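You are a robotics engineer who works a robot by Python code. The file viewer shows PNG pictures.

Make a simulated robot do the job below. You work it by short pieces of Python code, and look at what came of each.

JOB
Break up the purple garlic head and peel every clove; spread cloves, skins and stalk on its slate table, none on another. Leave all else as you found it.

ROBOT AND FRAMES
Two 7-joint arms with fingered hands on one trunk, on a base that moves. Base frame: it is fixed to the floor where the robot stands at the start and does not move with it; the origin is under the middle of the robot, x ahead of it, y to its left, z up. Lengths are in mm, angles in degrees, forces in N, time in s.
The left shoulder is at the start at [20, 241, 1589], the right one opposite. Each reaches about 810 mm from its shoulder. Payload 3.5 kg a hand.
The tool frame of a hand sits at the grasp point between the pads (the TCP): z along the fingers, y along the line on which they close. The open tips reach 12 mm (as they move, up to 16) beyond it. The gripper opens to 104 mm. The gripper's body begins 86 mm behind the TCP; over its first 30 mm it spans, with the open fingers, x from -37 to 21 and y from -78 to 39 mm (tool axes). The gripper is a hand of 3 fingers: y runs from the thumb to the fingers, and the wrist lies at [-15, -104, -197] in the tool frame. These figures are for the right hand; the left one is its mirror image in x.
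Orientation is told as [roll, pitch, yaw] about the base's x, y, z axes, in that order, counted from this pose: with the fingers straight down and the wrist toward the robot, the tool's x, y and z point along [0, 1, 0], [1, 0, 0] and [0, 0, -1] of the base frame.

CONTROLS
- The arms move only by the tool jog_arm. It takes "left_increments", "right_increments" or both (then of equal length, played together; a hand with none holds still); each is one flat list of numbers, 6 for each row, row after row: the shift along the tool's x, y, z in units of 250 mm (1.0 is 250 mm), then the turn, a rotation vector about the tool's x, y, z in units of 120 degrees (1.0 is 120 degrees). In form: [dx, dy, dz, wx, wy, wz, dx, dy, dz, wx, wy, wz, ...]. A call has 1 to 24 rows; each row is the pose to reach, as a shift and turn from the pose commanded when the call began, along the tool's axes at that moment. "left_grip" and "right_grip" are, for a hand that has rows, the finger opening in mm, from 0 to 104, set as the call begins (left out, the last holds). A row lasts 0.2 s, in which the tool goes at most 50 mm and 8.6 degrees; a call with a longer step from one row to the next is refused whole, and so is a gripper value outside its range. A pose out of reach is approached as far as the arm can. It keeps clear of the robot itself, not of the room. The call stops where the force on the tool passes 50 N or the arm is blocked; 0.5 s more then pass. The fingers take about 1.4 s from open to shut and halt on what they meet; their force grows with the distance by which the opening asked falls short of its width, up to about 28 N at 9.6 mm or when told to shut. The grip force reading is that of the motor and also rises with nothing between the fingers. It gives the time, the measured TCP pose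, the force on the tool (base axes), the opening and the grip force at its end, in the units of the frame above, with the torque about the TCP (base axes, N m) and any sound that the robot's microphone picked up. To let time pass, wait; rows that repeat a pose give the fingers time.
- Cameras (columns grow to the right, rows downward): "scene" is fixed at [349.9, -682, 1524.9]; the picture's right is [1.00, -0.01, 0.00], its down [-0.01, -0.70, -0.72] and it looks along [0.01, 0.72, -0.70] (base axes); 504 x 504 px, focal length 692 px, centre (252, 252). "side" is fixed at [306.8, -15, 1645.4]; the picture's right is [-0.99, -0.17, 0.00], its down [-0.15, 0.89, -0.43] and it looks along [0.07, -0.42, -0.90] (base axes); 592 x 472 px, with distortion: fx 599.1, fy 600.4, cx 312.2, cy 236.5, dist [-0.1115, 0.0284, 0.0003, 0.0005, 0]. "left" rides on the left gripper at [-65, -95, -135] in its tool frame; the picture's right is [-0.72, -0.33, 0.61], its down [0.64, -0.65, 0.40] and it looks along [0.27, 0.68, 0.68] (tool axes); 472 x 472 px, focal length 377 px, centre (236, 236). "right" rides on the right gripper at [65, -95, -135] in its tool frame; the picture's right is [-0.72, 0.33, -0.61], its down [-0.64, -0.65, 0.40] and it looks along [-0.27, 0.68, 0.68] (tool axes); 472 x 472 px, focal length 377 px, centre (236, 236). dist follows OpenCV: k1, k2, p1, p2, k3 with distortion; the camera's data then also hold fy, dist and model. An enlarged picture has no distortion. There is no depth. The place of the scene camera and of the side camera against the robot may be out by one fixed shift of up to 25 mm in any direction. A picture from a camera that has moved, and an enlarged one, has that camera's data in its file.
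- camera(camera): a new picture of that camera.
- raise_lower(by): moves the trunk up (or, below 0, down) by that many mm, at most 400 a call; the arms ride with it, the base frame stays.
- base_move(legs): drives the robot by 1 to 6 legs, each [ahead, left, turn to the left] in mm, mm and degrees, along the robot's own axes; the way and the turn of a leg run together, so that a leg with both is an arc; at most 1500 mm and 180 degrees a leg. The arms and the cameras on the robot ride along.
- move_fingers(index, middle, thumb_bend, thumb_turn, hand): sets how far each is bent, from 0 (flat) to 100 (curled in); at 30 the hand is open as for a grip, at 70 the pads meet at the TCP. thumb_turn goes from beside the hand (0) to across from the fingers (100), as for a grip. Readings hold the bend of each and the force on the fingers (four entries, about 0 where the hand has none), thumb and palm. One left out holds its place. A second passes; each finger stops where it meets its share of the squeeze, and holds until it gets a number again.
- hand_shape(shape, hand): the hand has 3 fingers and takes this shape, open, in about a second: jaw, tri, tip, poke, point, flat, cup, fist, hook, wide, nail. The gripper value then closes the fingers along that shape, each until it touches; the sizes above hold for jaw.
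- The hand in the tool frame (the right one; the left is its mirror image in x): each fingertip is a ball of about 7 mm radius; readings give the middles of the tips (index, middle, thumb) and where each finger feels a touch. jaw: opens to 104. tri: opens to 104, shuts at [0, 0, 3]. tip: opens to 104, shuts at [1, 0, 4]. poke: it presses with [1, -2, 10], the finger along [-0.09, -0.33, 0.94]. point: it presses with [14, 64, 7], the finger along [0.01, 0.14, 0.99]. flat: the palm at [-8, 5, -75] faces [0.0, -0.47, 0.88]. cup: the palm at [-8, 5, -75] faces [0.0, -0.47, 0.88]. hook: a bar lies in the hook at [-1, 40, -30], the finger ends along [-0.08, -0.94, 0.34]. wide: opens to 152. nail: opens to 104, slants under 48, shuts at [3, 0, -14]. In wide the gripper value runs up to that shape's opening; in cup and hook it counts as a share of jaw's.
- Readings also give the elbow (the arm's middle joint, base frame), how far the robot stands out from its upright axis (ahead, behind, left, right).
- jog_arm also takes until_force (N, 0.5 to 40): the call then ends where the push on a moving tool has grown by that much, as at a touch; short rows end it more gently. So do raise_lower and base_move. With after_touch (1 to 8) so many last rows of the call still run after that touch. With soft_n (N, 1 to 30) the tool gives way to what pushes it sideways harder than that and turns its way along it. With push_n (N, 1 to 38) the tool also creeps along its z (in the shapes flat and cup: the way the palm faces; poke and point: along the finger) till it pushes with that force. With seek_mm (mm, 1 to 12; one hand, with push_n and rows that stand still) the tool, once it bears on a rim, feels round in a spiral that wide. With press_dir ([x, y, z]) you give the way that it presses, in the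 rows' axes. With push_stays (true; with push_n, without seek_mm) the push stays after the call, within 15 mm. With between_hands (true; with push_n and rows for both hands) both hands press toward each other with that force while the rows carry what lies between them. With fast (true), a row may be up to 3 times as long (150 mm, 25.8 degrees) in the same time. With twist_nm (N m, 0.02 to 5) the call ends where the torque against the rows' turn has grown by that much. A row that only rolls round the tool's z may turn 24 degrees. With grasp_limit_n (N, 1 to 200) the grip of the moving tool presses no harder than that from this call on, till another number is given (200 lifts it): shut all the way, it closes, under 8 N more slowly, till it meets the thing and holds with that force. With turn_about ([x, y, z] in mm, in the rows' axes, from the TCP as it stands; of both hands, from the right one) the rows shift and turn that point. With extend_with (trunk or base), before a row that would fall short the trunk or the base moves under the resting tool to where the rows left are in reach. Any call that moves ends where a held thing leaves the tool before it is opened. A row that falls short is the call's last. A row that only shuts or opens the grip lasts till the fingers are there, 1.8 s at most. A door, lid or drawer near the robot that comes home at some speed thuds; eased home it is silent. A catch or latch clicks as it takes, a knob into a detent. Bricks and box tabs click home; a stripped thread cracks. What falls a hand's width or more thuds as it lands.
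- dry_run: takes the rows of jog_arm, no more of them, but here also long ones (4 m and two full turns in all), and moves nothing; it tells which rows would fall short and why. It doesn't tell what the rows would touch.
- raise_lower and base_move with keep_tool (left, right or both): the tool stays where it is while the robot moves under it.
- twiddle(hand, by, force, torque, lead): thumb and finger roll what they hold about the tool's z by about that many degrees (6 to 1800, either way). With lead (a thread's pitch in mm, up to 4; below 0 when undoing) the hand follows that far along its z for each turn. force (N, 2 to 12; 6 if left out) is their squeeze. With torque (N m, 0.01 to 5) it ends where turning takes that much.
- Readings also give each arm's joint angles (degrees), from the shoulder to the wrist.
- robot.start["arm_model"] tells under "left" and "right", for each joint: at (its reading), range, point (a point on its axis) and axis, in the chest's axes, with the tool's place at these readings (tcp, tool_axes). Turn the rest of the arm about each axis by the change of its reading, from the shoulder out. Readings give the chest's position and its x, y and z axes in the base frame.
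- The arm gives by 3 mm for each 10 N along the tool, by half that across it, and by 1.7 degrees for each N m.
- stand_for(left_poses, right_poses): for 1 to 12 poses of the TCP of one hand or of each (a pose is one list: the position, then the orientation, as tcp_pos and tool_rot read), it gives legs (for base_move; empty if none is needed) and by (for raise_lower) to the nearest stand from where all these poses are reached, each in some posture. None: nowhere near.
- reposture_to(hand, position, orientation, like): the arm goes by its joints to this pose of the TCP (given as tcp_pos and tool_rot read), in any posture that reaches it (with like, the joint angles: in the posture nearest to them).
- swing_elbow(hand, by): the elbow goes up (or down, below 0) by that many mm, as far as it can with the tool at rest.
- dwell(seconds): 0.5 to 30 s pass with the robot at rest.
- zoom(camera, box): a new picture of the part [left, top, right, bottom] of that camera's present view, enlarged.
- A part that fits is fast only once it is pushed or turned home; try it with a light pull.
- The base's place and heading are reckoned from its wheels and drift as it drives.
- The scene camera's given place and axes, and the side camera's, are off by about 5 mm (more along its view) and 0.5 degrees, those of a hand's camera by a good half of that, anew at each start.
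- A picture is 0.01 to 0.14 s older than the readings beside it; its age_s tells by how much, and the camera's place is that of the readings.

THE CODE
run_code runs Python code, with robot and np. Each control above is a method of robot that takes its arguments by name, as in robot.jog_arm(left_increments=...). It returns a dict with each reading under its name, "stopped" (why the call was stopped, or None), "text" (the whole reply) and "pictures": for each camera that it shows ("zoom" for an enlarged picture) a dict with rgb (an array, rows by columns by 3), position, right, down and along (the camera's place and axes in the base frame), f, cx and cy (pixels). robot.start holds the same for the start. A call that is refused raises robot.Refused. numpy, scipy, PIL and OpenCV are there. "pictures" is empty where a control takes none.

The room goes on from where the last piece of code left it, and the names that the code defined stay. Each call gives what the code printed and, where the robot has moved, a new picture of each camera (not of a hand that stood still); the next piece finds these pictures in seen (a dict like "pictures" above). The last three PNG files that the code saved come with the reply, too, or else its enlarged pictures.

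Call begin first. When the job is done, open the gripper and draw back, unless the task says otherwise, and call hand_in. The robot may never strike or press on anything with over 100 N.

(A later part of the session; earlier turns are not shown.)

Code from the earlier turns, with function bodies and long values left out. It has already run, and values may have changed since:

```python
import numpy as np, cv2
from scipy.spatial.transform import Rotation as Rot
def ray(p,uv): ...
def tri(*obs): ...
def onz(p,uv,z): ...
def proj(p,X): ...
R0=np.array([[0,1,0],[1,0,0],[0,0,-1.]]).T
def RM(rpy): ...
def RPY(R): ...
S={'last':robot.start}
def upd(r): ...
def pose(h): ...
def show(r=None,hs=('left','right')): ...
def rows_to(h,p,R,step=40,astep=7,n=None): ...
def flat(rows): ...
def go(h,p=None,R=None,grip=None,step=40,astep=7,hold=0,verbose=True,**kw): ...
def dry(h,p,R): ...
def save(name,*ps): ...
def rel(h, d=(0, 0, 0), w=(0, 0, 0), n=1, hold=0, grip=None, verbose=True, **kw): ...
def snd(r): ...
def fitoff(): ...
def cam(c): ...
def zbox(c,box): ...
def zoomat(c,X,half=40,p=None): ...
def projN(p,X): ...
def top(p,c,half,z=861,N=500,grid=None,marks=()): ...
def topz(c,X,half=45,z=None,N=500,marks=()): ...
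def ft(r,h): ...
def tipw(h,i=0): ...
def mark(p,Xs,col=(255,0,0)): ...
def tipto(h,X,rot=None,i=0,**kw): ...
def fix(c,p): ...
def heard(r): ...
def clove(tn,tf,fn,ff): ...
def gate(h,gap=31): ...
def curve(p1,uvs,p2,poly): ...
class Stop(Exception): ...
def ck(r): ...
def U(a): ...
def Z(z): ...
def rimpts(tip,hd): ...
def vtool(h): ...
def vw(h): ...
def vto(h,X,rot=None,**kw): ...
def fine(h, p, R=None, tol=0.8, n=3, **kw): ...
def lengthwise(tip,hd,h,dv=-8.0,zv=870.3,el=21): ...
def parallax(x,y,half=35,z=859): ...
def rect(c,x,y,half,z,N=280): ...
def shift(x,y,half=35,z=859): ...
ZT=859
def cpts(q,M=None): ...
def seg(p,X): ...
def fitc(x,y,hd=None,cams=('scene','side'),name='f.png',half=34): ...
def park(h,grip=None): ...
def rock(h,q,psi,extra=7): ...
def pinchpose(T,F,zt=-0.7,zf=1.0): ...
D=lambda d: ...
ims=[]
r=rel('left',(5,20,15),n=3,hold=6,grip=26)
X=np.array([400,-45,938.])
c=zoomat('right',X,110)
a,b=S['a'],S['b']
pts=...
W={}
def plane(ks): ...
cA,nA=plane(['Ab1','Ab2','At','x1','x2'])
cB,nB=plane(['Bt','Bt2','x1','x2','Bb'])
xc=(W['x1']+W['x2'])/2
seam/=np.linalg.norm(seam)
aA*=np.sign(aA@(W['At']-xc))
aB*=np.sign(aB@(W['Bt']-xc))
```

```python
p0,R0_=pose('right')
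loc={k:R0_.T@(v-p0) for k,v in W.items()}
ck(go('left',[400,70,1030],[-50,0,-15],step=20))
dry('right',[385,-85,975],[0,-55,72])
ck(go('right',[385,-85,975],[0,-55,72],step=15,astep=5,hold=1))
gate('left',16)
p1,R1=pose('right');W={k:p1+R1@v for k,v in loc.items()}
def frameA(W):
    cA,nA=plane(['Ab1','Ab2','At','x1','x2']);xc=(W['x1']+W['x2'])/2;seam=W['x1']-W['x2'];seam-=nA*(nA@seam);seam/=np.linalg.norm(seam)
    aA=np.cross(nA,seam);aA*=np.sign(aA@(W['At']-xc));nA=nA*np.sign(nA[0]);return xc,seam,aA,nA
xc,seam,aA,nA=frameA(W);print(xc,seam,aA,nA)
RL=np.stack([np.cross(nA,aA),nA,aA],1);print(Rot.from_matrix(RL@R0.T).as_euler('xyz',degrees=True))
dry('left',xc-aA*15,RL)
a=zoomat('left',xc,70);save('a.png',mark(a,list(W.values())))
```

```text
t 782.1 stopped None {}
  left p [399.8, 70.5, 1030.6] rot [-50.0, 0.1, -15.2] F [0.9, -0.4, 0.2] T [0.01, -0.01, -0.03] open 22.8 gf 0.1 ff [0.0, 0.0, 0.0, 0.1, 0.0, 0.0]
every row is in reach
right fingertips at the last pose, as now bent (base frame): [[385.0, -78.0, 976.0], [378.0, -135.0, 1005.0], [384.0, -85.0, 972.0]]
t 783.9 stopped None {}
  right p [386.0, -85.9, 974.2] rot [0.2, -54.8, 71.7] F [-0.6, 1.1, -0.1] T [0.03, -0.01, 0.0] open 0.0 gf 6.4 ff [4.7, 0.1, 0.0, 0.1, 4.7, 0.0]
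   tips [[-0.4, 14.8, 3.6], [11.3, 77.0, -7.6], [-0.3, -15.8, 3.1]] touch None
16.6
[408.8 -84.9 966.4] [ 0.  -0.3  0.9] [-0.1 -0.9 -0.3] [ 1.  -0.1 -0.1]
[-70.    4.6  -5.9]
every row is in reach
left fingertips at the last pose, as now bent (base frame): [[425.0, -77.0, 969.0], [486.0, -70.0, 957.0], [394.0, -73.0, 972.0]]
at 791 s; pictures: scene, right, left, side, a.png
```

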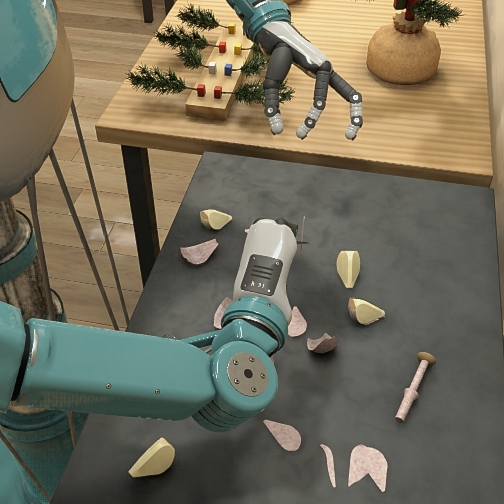

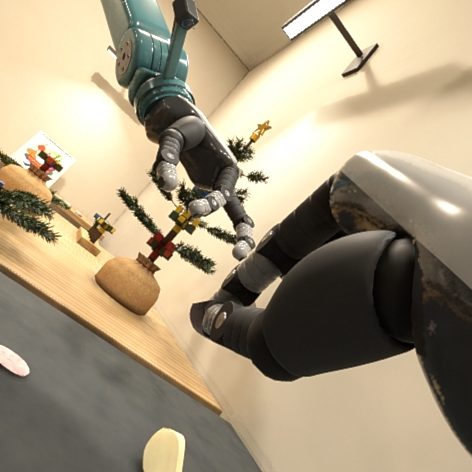

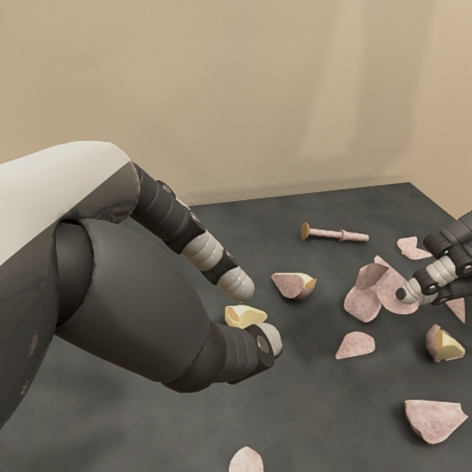

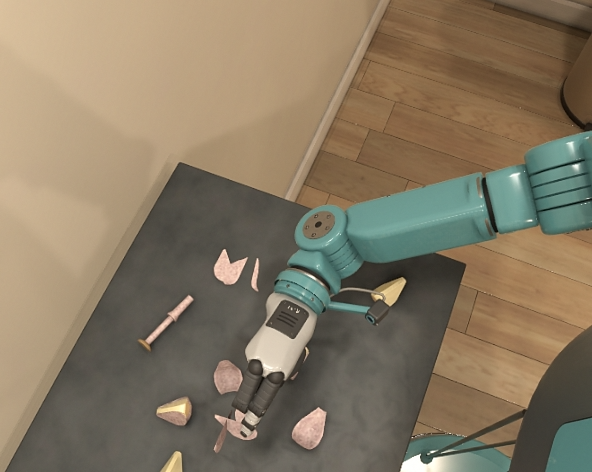

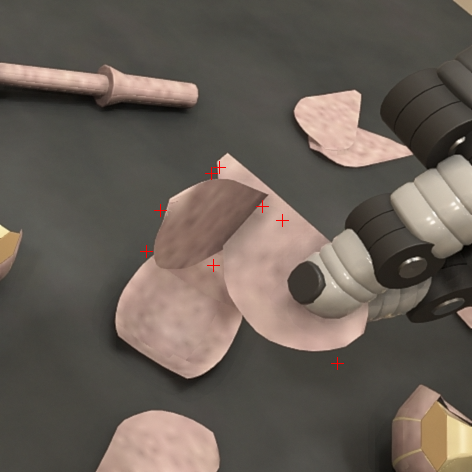

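```python
ck(go('left',xc-aA*75,RL,step=20,astep=5,hold=1));print(S['last']['left_elbow'])
a=zoomat('left',xc-aA*10,80);b=zoomat('side',xc-aA*10,30);c=zoomat('scene',xc-aA*10,30);S['a'],S['b'],S['c']=a,b,c
save('a.png',*[mark(p,list(W.values())) for p in(a,b,c)])
```

```text
t 792.7 stopped None {}
  left p [418.8, -15.5, 991.7] rot [-70.0, 4.8, -6.0] F [0.9, -0.3, -0.1] T [-0.05, 0.0, 0.0] open 16.6 gf 0.0 ff [0.0, 0.0, 0.0, 0.0, 0.1, 0.1]
[184.3, 365.9, 1204.0]
at 793 s; pictures: scene, left, side, a.png
```

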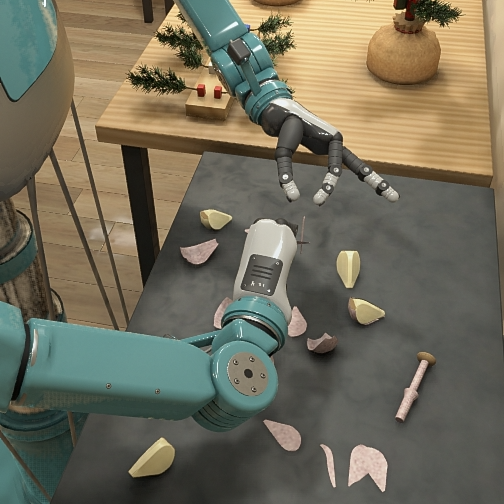

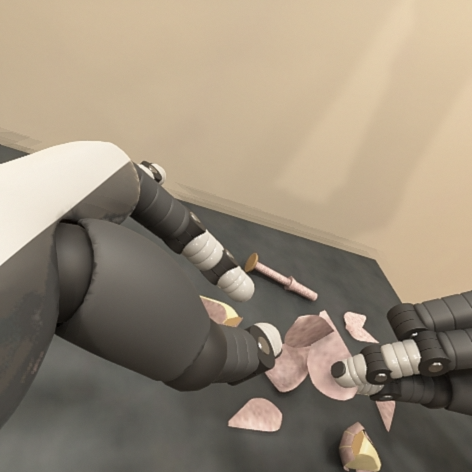

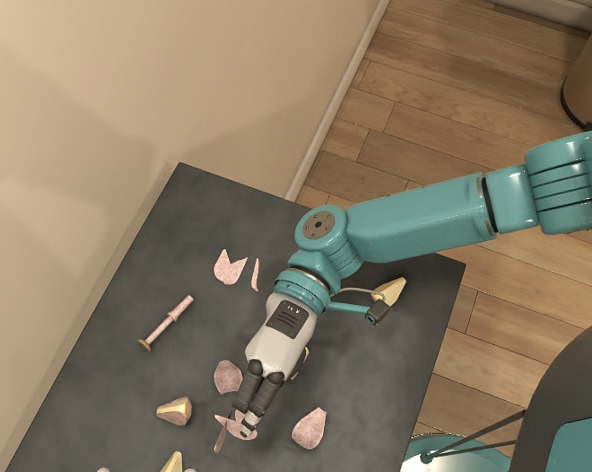

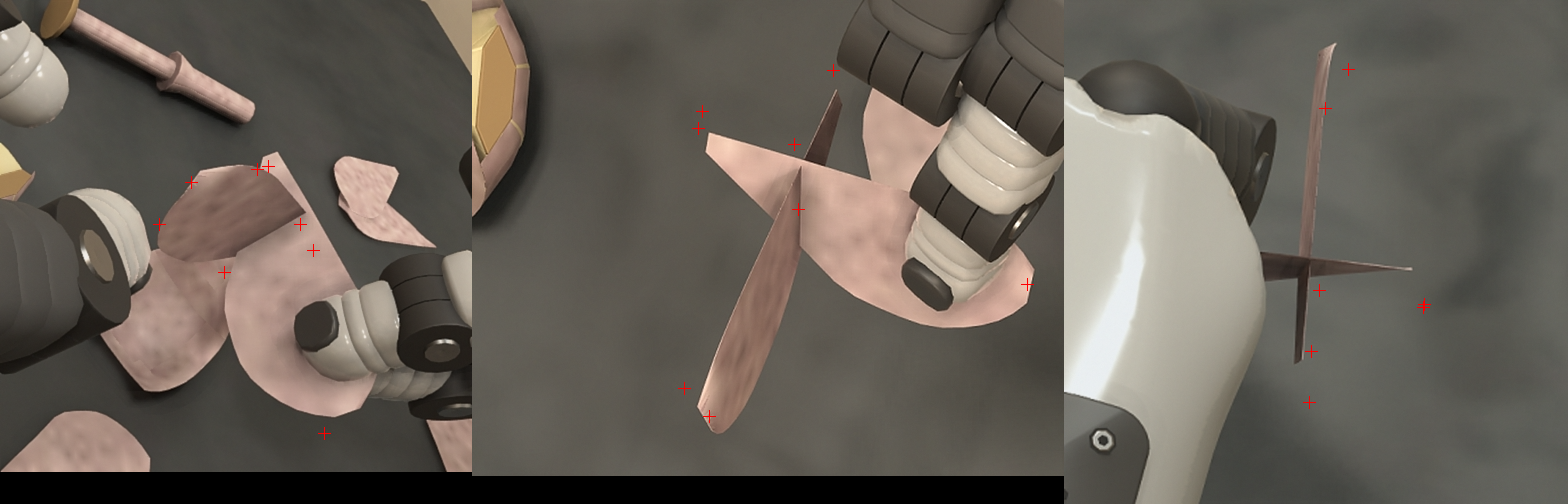

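```python
W={k:v+[-1.5,2.5,2] for k,v in W.items()};xc,seam,aA,nA=frameA(W)
G=xc-aA*(23+3.4)+seam*4
r=ck(go('left',G-aA*18,RL,step=10))
r=ck(go('left',G,RL,step=3,hold=1,until_force=3))
a=zoomat('left',xc-aA*10,90)
r=rel('left',hold=1,grasp_limit_n=8,verbose=False)
r=upd(robot.move_fingers(hand='left',index=74,thumb_bend=74));r=upd(robot.dwell(seconds=1.5));show(r);ft(r,'left');print(r['left_bend'])
save('a.png',a,zoomat('left',xc-aA*10,90),zoomat('side',xc-aA*10,30))
```

```text
t 793.7 stopped None {}
  left p [411.7, -44.1, 987.7] rot [-69.8, 4.3, -6.1] F [0.1, 0.0, 0.4] T [0.01, 0.05, 0.02] open 16.6 gf 0.0 ff [0.0, 0.0, 0.0, 0.0, 0.1, 0.1]
t 795.3 stopped None {}
  left p [411.2, -57.5, 980.7] rot [-70.3, 4.6, -5.7] F [-0.2, -0.2, -0.2] T [0.01, 0.0, -0.02] open 16.6 gf 0.1 ff [0.0, 0.0, 0.1, 0.0, 0.1, 0.0]
t 798.5 stopped None {}
  left p [410.9, -58.0, 980.7] rot [-70.2, 4.6, -5.7] F [-0.7, -0.7, -0.5] T [0.0, 0.0, 0.03] open 0.0 gf 5.4 ff [5.0, 0.1, 0.0, 0.1, 5.9, 0.0]
  right p [385.8, -85.7, 974.1] rot [0.1, -54.8, 71.8] F [1.3, 0.2, -0.9] T [0.0, 0.03, 0.02] open 0.0 gf 5.8 ff [4.6, 0.0, 0.0, 0.0, 4.0, 0.0]
   tips [[-6.0, 8.7, 3.9], [11.2, 105.6, -20.8], [-3.1, -2.2, 0.5]] touch [[-5.3, 4.4, 2.1], None, [-2.3, 3.7, 2.9]]
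[70.0, 0.0, 74.0, 100.0]
at 798 s; pictures: scene, left, side, a.png
```

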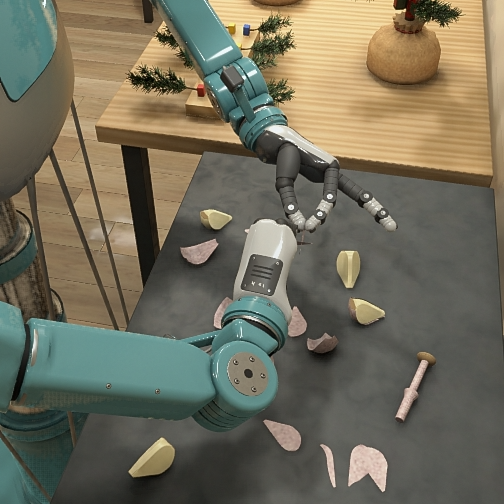

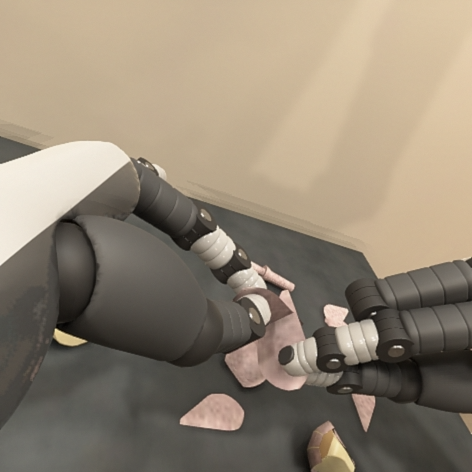

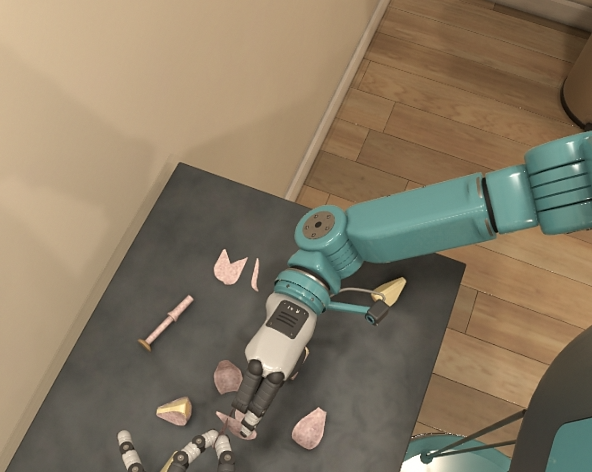

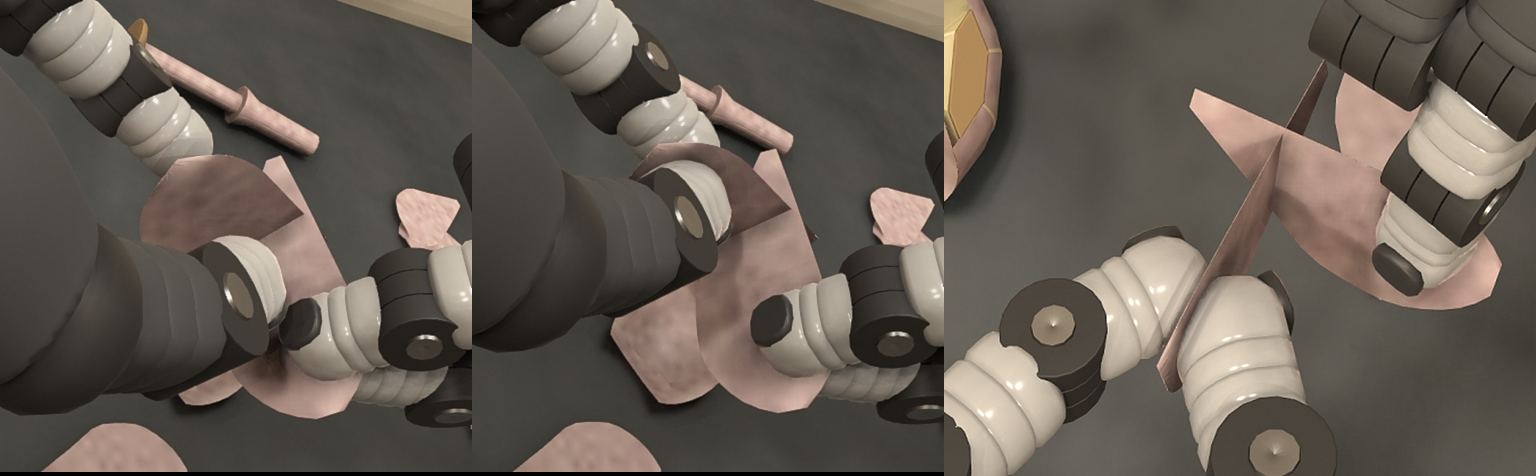

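```python
r=upd(robot.move_fingers(hand='left',index=64,thumb_bend=66));r=upd(robot.dwell(seconds=0.6));ft(r,'left')
r=rel('left',-seam*4.5+aA*2-nA*1.5,n=3,hold=1,until_force=3)
r=upd(robot.move_fingers(hand='left',index=75,thumb_bend=73));r=upd(robot.dwell(seconds=1.5));show(r);ft(r,'left');print(r['left_bend'])
a=zoomat('left',xc-aA*10,90);b=zoomat('side',xc-aA*10,30)
save('a.png',a,b)
```

```text
tips [[-6.1, 14.5, 4.2], [11.2, 105.6, -20.8], [0.4, -11.3, 2.5]] touch None
t 801.3 stopped None {}
  left p [409.5, -59.3, 975.7] rot [-70.2, 4.6, -5.7] F [-0.5, 0.2, 0.3] T [0.01, 0.0, 0.01] open 11.3 gf 0.1 ff [0.0, 0.0, 0.1, 0.0, 0.0, 0.0]
t 803.7 stopped None {}
  left p [409.4, -59.6, 975.8] rot [-70.2, 4.6, -5.7] F [0.3, -1.4, 0.3] T [0.0, 0.01, 0.0] open 0.0 gf 5.1 ff [4.9, 0.0, 0.0, 0.0, 5.3, 0.0]
  right p [385.7, -85.6, 974.1] rot [0.1, -54.8, 71.8] F [0.2, 0.4, -0.2] T [-0.03, 0.01, 0.03] open 0.0 gf 6.1 ff [4.8, 0.0, 0.0, 0.0, 4.2, 0.1]
   tips [[-6.8, 8.5, 3.5], [11.2, 105.6, -20.8], [-2.7, -0.5, 0.7]] touch [[-5.0, 3.7, 1.8], None, [-2.6, 4.5, 0.5]]
[70.0, 0.0, 74.0, 100.0]
at 804 s; pictures: scene, left, side, a.png
```

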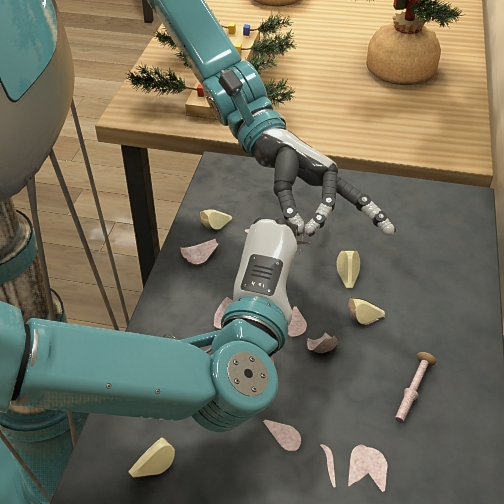

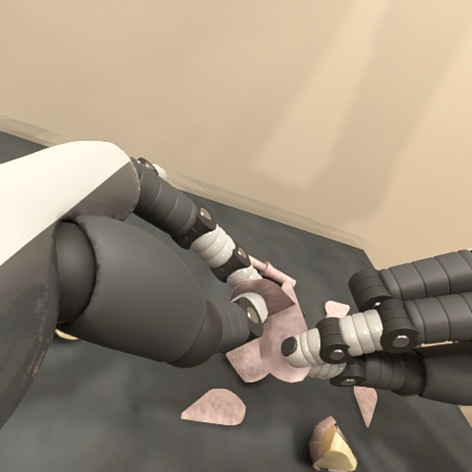

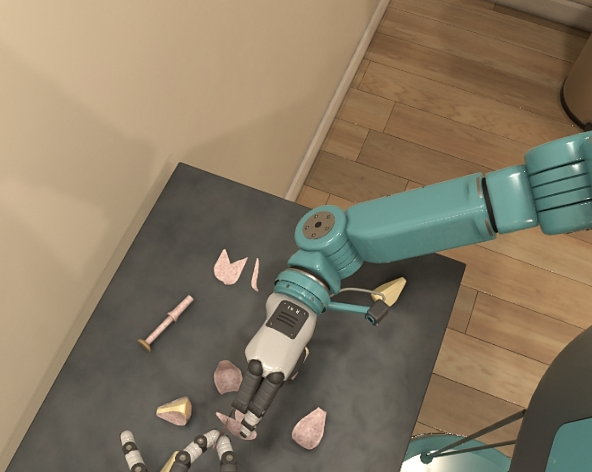

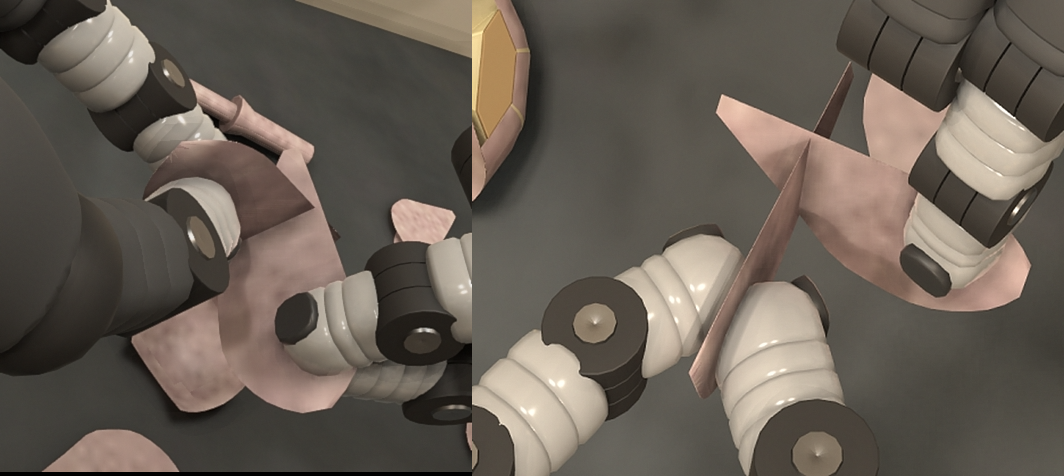

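```python
r=rel('right',hold=7,grip=18);ft(r,'left')
ck(rel('right',(-30,-4,0),n=6,until_force=3))
ck(rel('right',(-10,-60,30),n=5))
ck(go('right',[330,-260,1010],[0,-20,60],verbose=False))
ck(go('left',[415,-25,975],[-35,0,-15],step=15,astep=5))
ck(go('left',[410,-15,935],[0,0,-30],step=15,astep=5,hold=1));ft(S['last'],'left')
P=pose('left')[0]
a=zoomat('left',P-Z(22),100);b=zoomat('scene',P-Z(22),32);c=zoomat('right',P-Z(22),40);S['a'],S['b'],S['c']=a,b,c
save('a.png',a,b,c)
```

```text
t 806.3 stopped None {}
  right p [385.6, -85.8, 974.2] rot [0.1, -54.8, 71.8] F [0.0, 0.5, -0.3] T [0.03, -0.05, 0.0] open 18.2 gf 0.1 ff [0.0, 0.0, 0.0, 0.0, 0.0, 0.1]
   tips [[-6.8, 8.5, 3.5], [11.2, 105.6, -20.8], [-2.2, 0.3, -0.5]] touch [[-4.4, 5.3, 2.1], None, [-4.2, 5.1, 1.2]]
t 807.9 stopped None {}
  right p [355.3, -89.5, 975.5] rot [0.1, -54.8, 71.8] F [-0.2, -0.2, -1.1] T [0.01, -0.01, -0.02] open 18.2 gf 0.0 ff [0.0, 0.1, 0.0, 0.1, 0.0, 0.0]
t 809.4 stopped None {}
  right p [345.7, -148.7, 1004.3] rot [0.2, -54.8, 71.7] F [-0.1, -0.4, -0.6] T [-0.03, -0.02, 0.0] open 18.2 gf 0.0 ff [0.0, 0.0, 0.0, 0.1, 0.0, 0.0]
t 813.3 stopped None {}
  left p [415.3, -23.3, 976.2] rot [-35.3, 0.1, -14.8] F [-0.4, -0.7, -0.6] T [-0.01, -0.01, 0.03] open 0.0 gf 4.7 ff [5.0, 0.0, 0.0, 0.0, 5.1, 0.1]
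t 815.4 stopped None {}
  left p [409.4, -15.2, 934.8] rot [0.2, 0.0, -30.3] F [-0.8, -0.1, -0.2] T [-0.01, -0.03, -0.03] open 0.0 gf 5.3 ff [5.0, 0.0, 0.1, 0.1, 5.1, 0.0]
   tips [[-6.8, 8.5, 3.5], [11.2, 105.6, -20.8], [-2.2, 0.3, -0.5]] touch [[-3.9, 4.8, 1.7], None, [-4.1, 4.2, 1.2]]
at 815 s; pictures: scene, right, left, side, a.png
```

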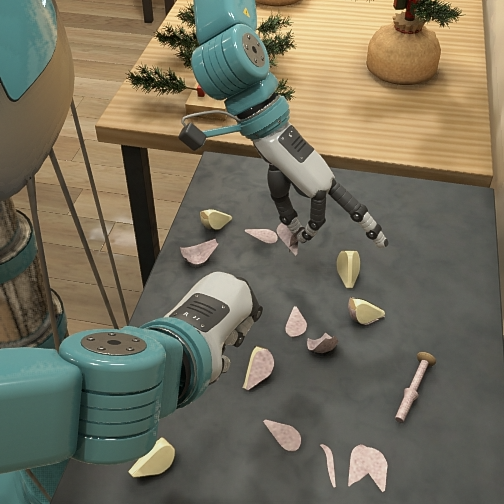

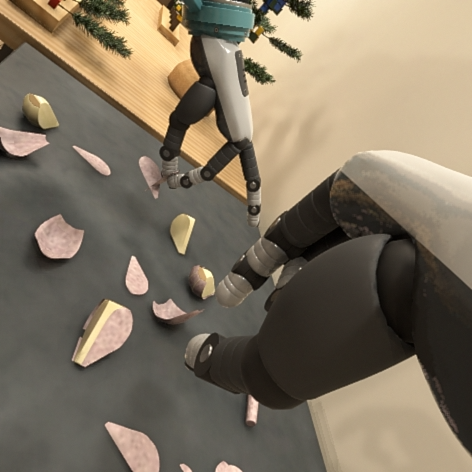

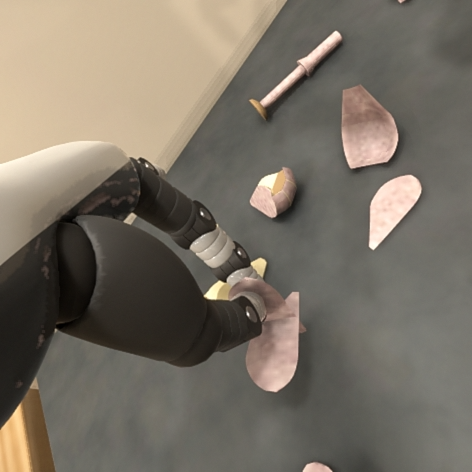

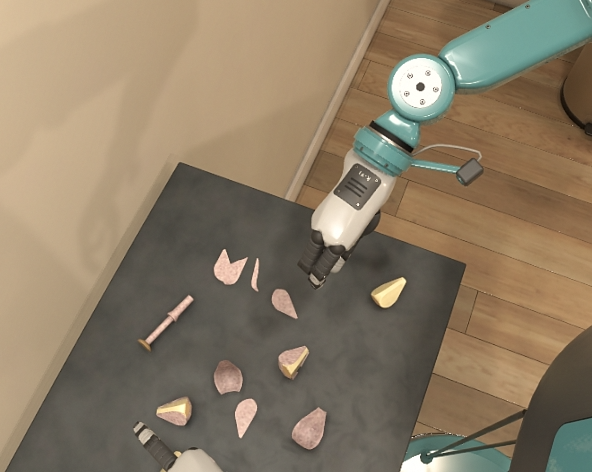

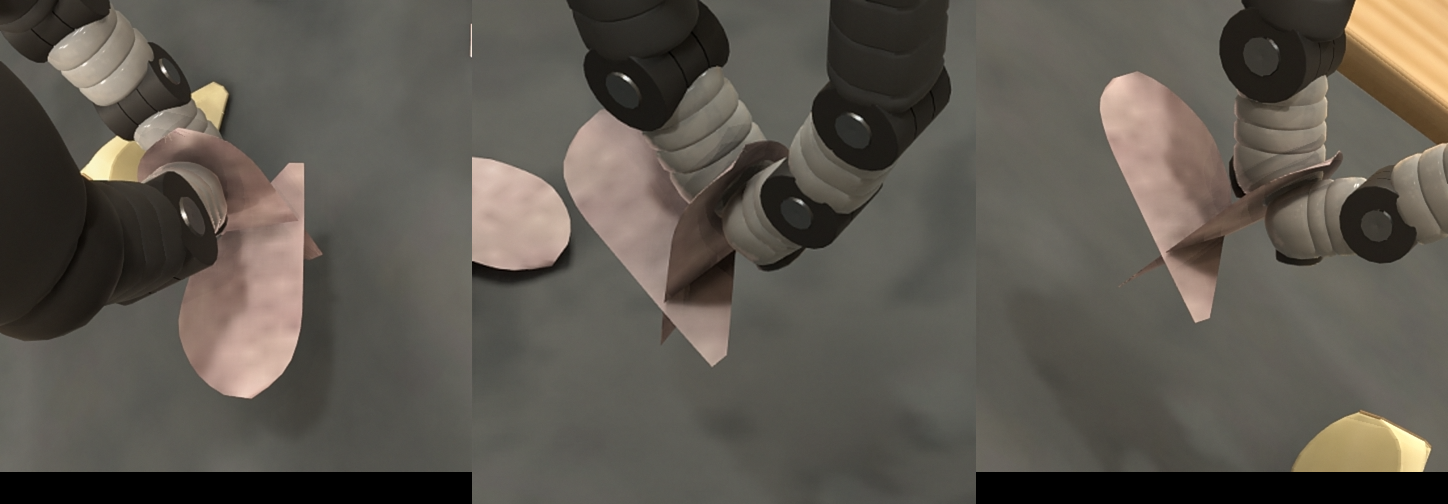

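```python
a,b,c=S['a'],S['b'],S['c']
At=tri((a,(320,257)),(b,(189,344)),(c,(143,289)));Bt=tri((a,(303,164)),(b,(240,366)),(c,(220,322)));x1=tri((a,(299,222)),(b,(194,302)),(c,(191,253)));Bb=tri((a,(252,398)),(c,(160,72)))
x2=tri((a,(216,237)),(b,(262,252)));Ab=tri((a,(178,128)),(c,(360,152)))
for n,v in zip(['At','Bt','x1','x2','Bb','Ab'],[At,Bt,x1,x2,Bb,Ab]):
    p,R=pose('left');print(n,v[0],v[1],'tool',R.T@(v[0]-p))
print(tipw('left',0),tipw('left',2))
```

```text
At [398.9 -19.7 896.9] [0.4 0.8 0.8] tool [-9.3 -6.8 37.9]
Bt [405.8 -35.6 907.6] [0.4 0.6 0.6] tool [-19.5   7.2  27.1]
x1 [398.6 -24.2 910.9] [0.1 0.5 0.5] tool [-13.3  -4.7  23.8]
x2 [410.9 -14.2 914.8] [1.8 1.8] tool [ 1.5  0.8 20. ]
Bb [385.7   7.1 923. ] [1.9 1.9] tool [  7.2 -31.7  11.8]
Ab [406.8 -29.5 947.7] [0.5 0.5] tool [-13.6   5.  -13. ]
[413.3 -25.3 931.3] [408.5 -17.3 935.3]
at 815 s; pictures: none, as the robot has not moved
```

```python
p,R=pose('left');v=R@np.array([-5.3,-11.3,36.4]);v/=np.linalg.norm(v)
rv=np.cross(v,[0,0,-1.]);rv=rv/np.linalg.norm(rv)*np.arccos(-v[2]);Rn=Rot.from_rotvec(rv).as_matrix()@R
print(Rot.from_matrix(Rn@R0.T).as_euler('xyz',degrees=True))
TP=np.array([405,-20,ZT+8.]);G=TP-Rn@np.array([-9.3,-6.8,37.9])
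print('middle tip',G-Z(38)+Rn@np.array(S['last']['left_fingertips'][1]))
dry('left',G-Z(38),Rn)
```

```text
[  8.3 -17.1 -31.5]
middle tip [487.5 -56.7 920.4]
every row is in reach
left fingertips at the last pose, as now bent (base frame): [[408.0, -25.0, 867.0], [488.0, -58.0, 919.0], [402.0, -17.0, 868.0]]
at 815 s; pictures: scene, side
```

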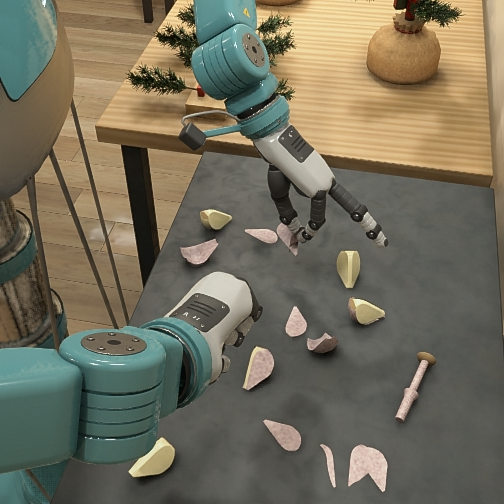

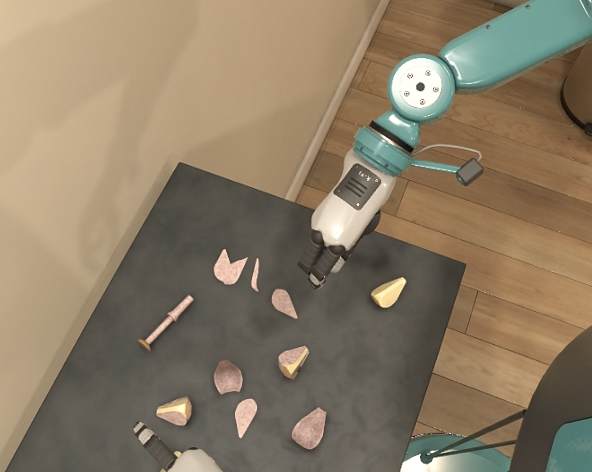

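```python
ck(go('left',G,Rn,step=10,astep=5,hold=1))
r=rel('left',Z(-12),n=10,until_force=2.5);ft(r,'left')
Xv=np.array([405,-20,880.]);ims=[zoomat('right',Xv,36)];ims2=[zoomat('left',Xv,100)]
for i in range(2):
    r=rel('left',Z(-7),n=6,hold=1,until_force=14);ft(r,'left');print(heard(r))
    ims.append(zoomat('right',Xv,36));ims2.append(zoomat('left',Xv,100))
    if r['stopped']:break
save('a.png',*ims);save('b.png',*ims2)
```

```text
t 816.6 stopped None {}
  left p [401.9, -15.2, 906.1] rot [8.1, -17.1, -31.5] F [0.1, -0.3, -0.1] T [-0.01, -0.01, 0.02] open 0.0 gf 5.2 ff [5.1, 0.1, 0.0, 0.0, 5.1, 0.0]
t 819.1 stopped stopped in row 10 (left hand): the force on the tool changed by as much as was asked; the commanded pose now lies on the row's line, as far along as the tool got {}
  left p [402.8, -16.4, 896.7] rot [8.1, -17.1, -31.5] F [0.7, -0.6, 1.1] T [-0.02, 0.01, -0.01] open 0.0 gf 5.3 ff [5.5, 0.0, 0.1, 0.1, 5.4, 0.0]
   tips [[-6.8, 8.5, 3.5], [11.2, 105.6, -20.8], [-2.2, 0.3, -0.5]] touch [[-3.7, 5.2, 2.2], None, [-3.8, 4.9, 1.0]]
t 820.6 stopped None {}
  left p [402.1, -16.9, 894.2] rot [8.0, -17.4, -31.4] F [0.6, -0.5, 6.8] T [-0.04, -0.05, 0.01] open 0.0 gf 6.5 ff [6.8, 0.0, 0.0, 0.1, 6.6, 0.0]
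   tips [[-6.1, 11.4, 2.3], [11.2, 105.6, -20.8], [-0.8, 1.8, -1.7]] touch [[-4.0, 6.7, 1.4], None, [-4.3, 7.1, 0.2]]
None
t 822.2 stopped None {}
  left p [402.8, -15.1, 885.7] rot [8.1, -17.2, -31.5] F [1.2, 0.5, 6.0] T [0.02, 0.03, -0.01] open 0.0 gf 6.8 ff [5.4, 0.0, 0.0, 0.1, 8.4, 0.0]
   tips [[-5.3, 8.6, 2.5], [11.2, 105.6, -20.8], [-2.1, -0.3, -0.8]] touch [[-3.6, 5.0, 1.3], None, [-3.5, 2.5, 2.5]]
None
at 822 s; pictures: scene, left, side, a.png, b.png
```

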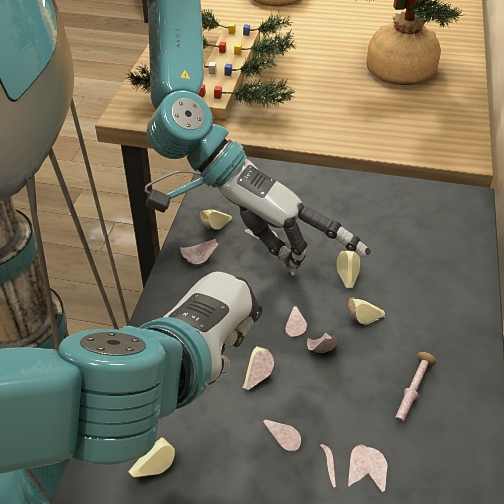

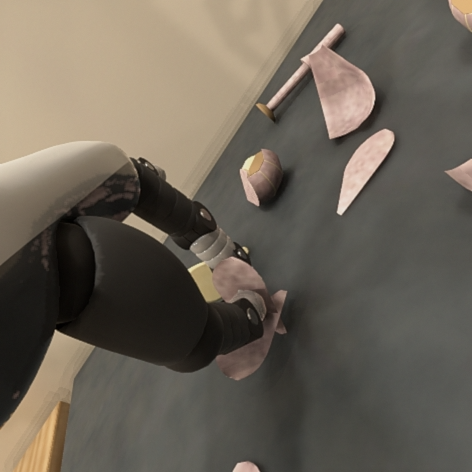

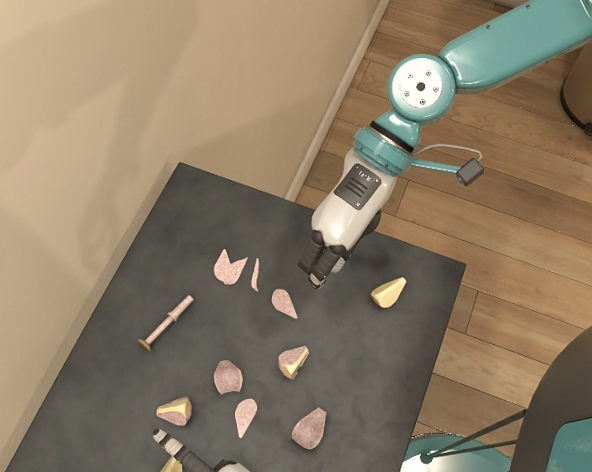

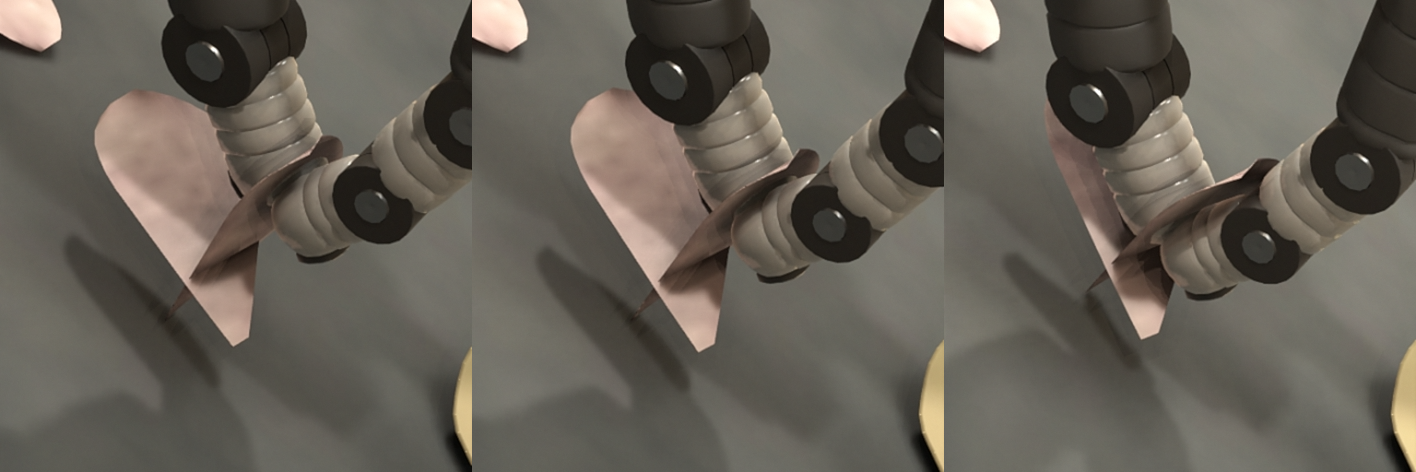

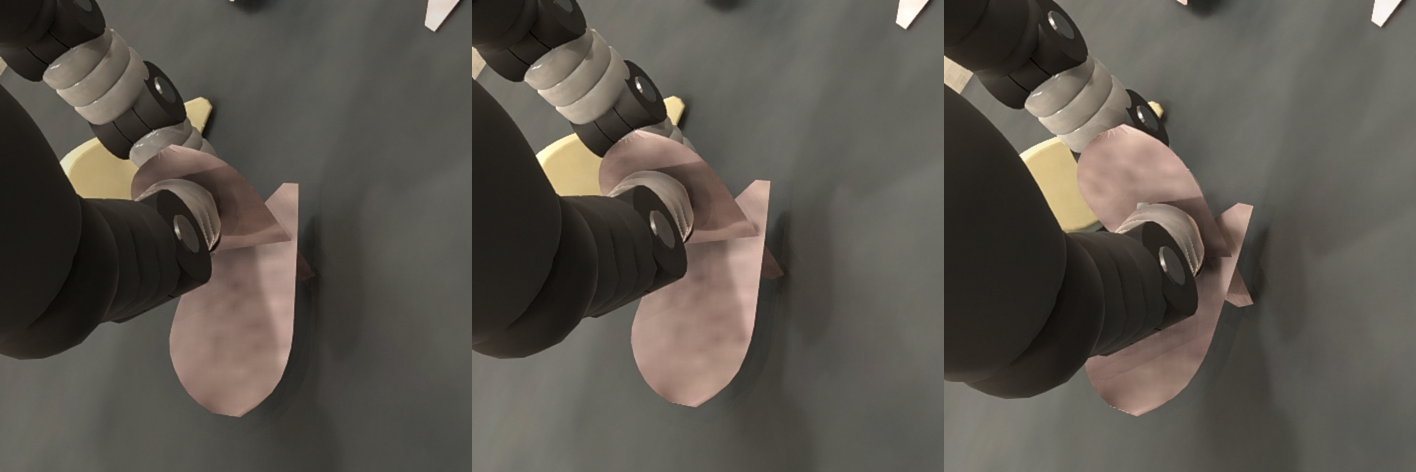

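```python
ims=[];ims2=[]
for i in range(3):
    r=rel('left',Z(-4),n=4,hold=1,until_force=18);ft(r,'left');print(heard(r))
    ims.append(zoomat('right',Xv-Z(5),30));ims2.append(zoomat('left',Xv,90))
    if r['stopped'] or r['left_wrist_force'][2]>28:break
save('a.png',*ims);save('b.png',*ims2)
```

```text
t 823.4 stopped stopped in row 4 (left hand): the held thing left the tool; the commanded pose is now the measured one {}
  left p [403.5, -14.6, 884.9] rot [8.2, -17.0, -31.5] F [-0.7, 0.1, 3.6] T [0.05, 0.04, -0.01] open 0.0 gf 7.3 ff [5.0, 0.1, 0.0, 0.1, 9.3, 0.0]
   tips [[-6.0, 9.0, 2.7], [11.2, 105.6, -20.8], [-2.5, 0.0, -1.4]] touch [[-3.8, 5.2, 0.8], None, [-3.5, 3.3, 4.3]]
None
at 824 s; pictures: scene, side, a.png, b.png
```

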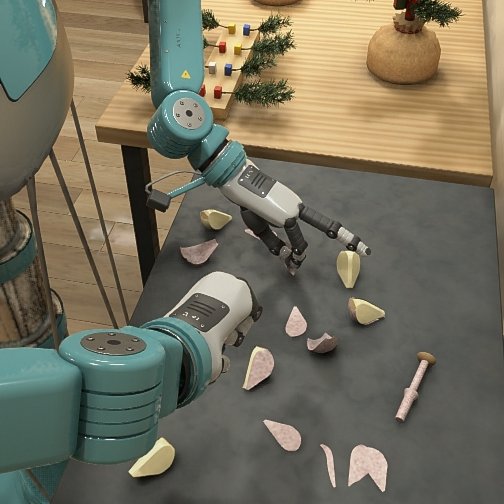

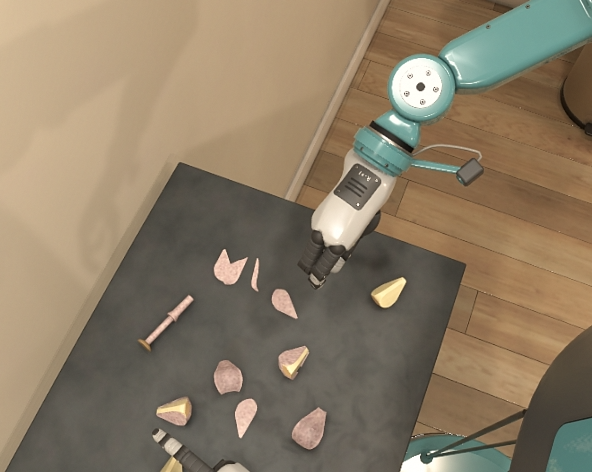

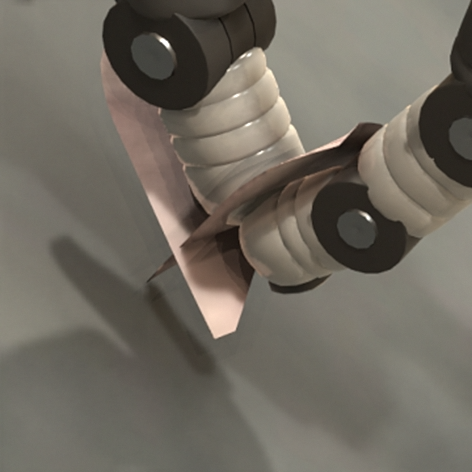

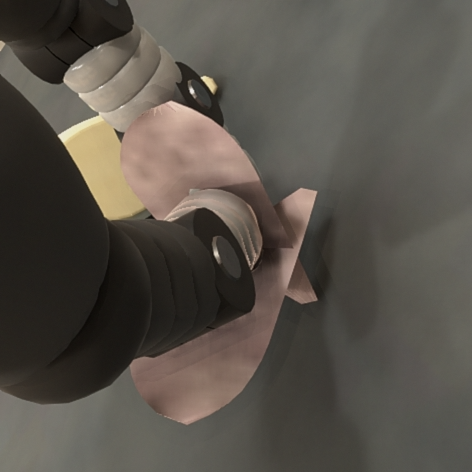

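```python
ims=[];ims2=[]
for i in range(3):
    r=rel('left',Z(-4),n=4,hold=1,until_force=18);ft(r,'left');print(heard(r))
    ims.append(zoomat('right',Xv-Z(5),30));ims2.append(zoomat('left',Xv,90))
    if r['left_wrist_force'][2]>26:break
save('a.png',*ims);save('b.png',*ims2)
```

```text
t 824.9 stopped stopped in row 5 (left hand): the held thing left the tool; the commanded pose is now the measured one {}
  left p [404.2, -15.6, 884.8] rot [8.2, -17.0, -31.5] F [-1.0, 1.0, 2.8] T [0.02, 0.05, 0.01] open 0.0 gf 6.2 ff [4.3, 0.0, 0.0, 0.1, 7.9, 0.0]
   tips [[-5.6, 8.2, 3.3], [11.2, 105.6, -20.8], [-2.2, -0.7, -1.2]] touch [[-3.9, 5.1, 0.1], None, [-2.0, 3.2, 3.1]]
None
t 826.4 stopped stopped in row 5 (left hand): the held thing left the tool; the commanded pose is now the measured one {}
  left p [404.2, -15.9, 884.7] rot [8.2, -17.0, -31.5] F [-0.7, 0.5, 2.4] T [0.01, 0.0, -0.01] open 0.0 gf 5.7 ff [4.1, 0.0, 0.0, 0.0, 7.1, 0.0]
   tips [[-5.6, 8.4, 2.0], [11.2, 105.6, -20.8], [-2.3, -0.6, -2.2]] touch [[-4.1, 3.4, 1.2], None, [-2.2, 3.3, 2.9]]
None
t 827.6 stopped stopped in row 4 (left hand): the held thing left the tool; the commanded pose is now the measured one {}
  left p [404.5, -16.0, 884.8] rot [8.2, -17.0, -31.5] F [-0.1, 0.0, 1.6] T [0.03, 0.02, 0.02] open 0.0 gf 5.6 ff [4.0, 0.0, 0.1, 0.0, 6.9, 0.1]
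   tips [[-5.6, 8.4, 2.0], [11.2, 105.6, -20.8], [-2.3, -0.6, -2.2]] touch [[-4.0, 4.5, 0.6], None, [-2.0, 1.6, 3.4]]
None
at 828 s; pictures: scene, side, a.png, b.png
```

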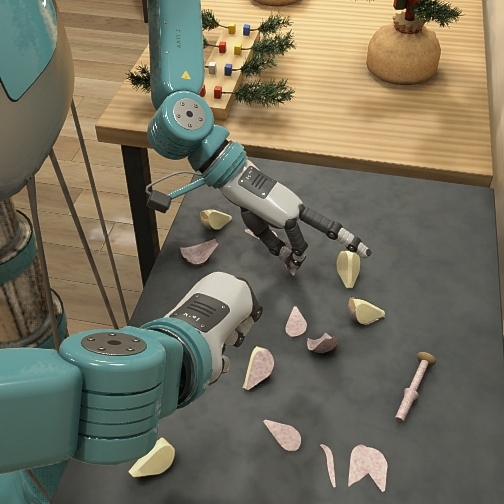

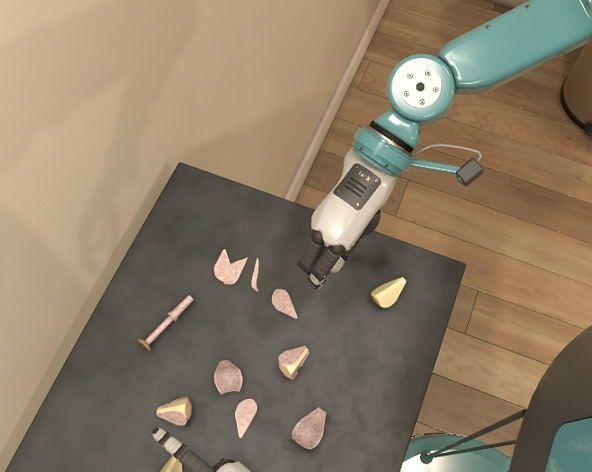

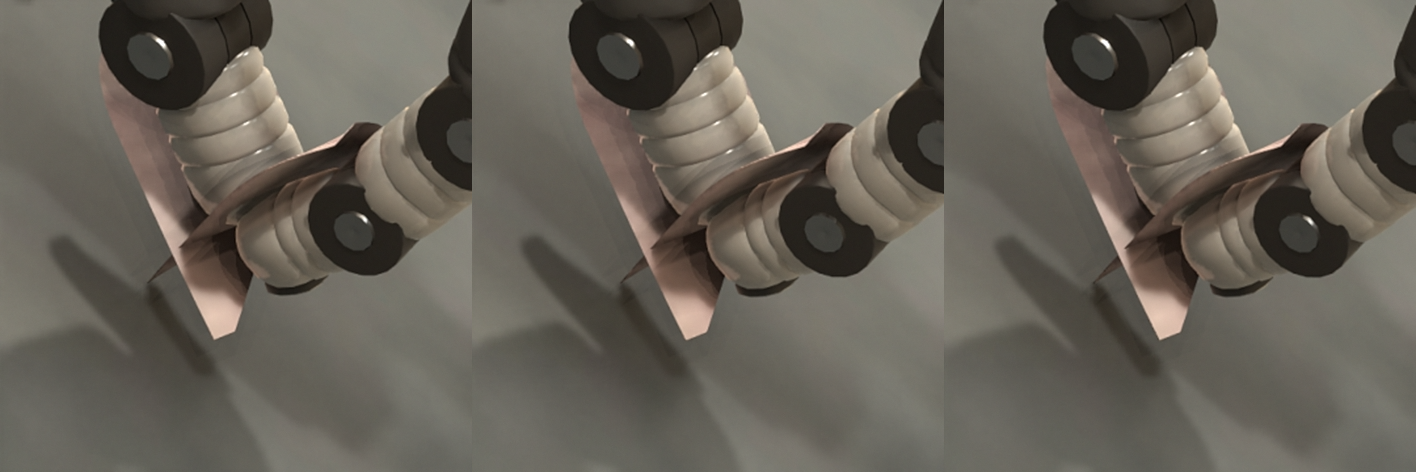

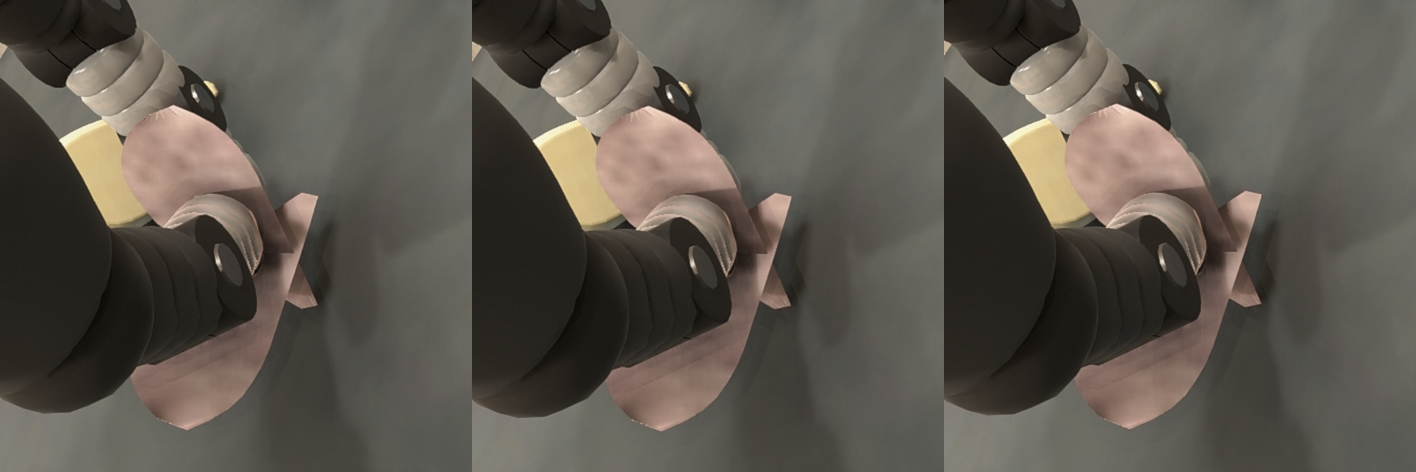

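```python
c=ims[-1];a=ims2[-1];b=zoomat('scene',Xv-Z(5),26);S['a'],S['b'],S['c']=a,b,c
print('At',tri((a,(314,305)),(c,(148,282))),'Bt',tri((a,(316,196)),(c,(218,339))),'x1',tri((a,(293,252)),(c,(182,247))))
print('Bb',tri((a,(186,428)),(c,(103,58))),'Ab',tri((a,(172,104)),(c,(364,123))))
print(tipw('left',0),tipw('left',2))
save('a.png',b)
```

```text
At (array([401.8, -16. , 859.2]), array([0.8, 0.8])) Bt (array([405.5, -33.8, 867.7]), array([0.6, 0.6])) x1 (array([397.9, -22.6, 871.9]), array([0.5, 0.5]))
Bb (array([387.6,   9.4, 877.9]), array([3.9, 3.9])) Ab (array([398.5, -33.6, 908.7]), array([1.6, 1.6]))
[409.3 -25.1 884.6] [402.2 -17.6 886.4]
at 828 s; pictures: a.png
```

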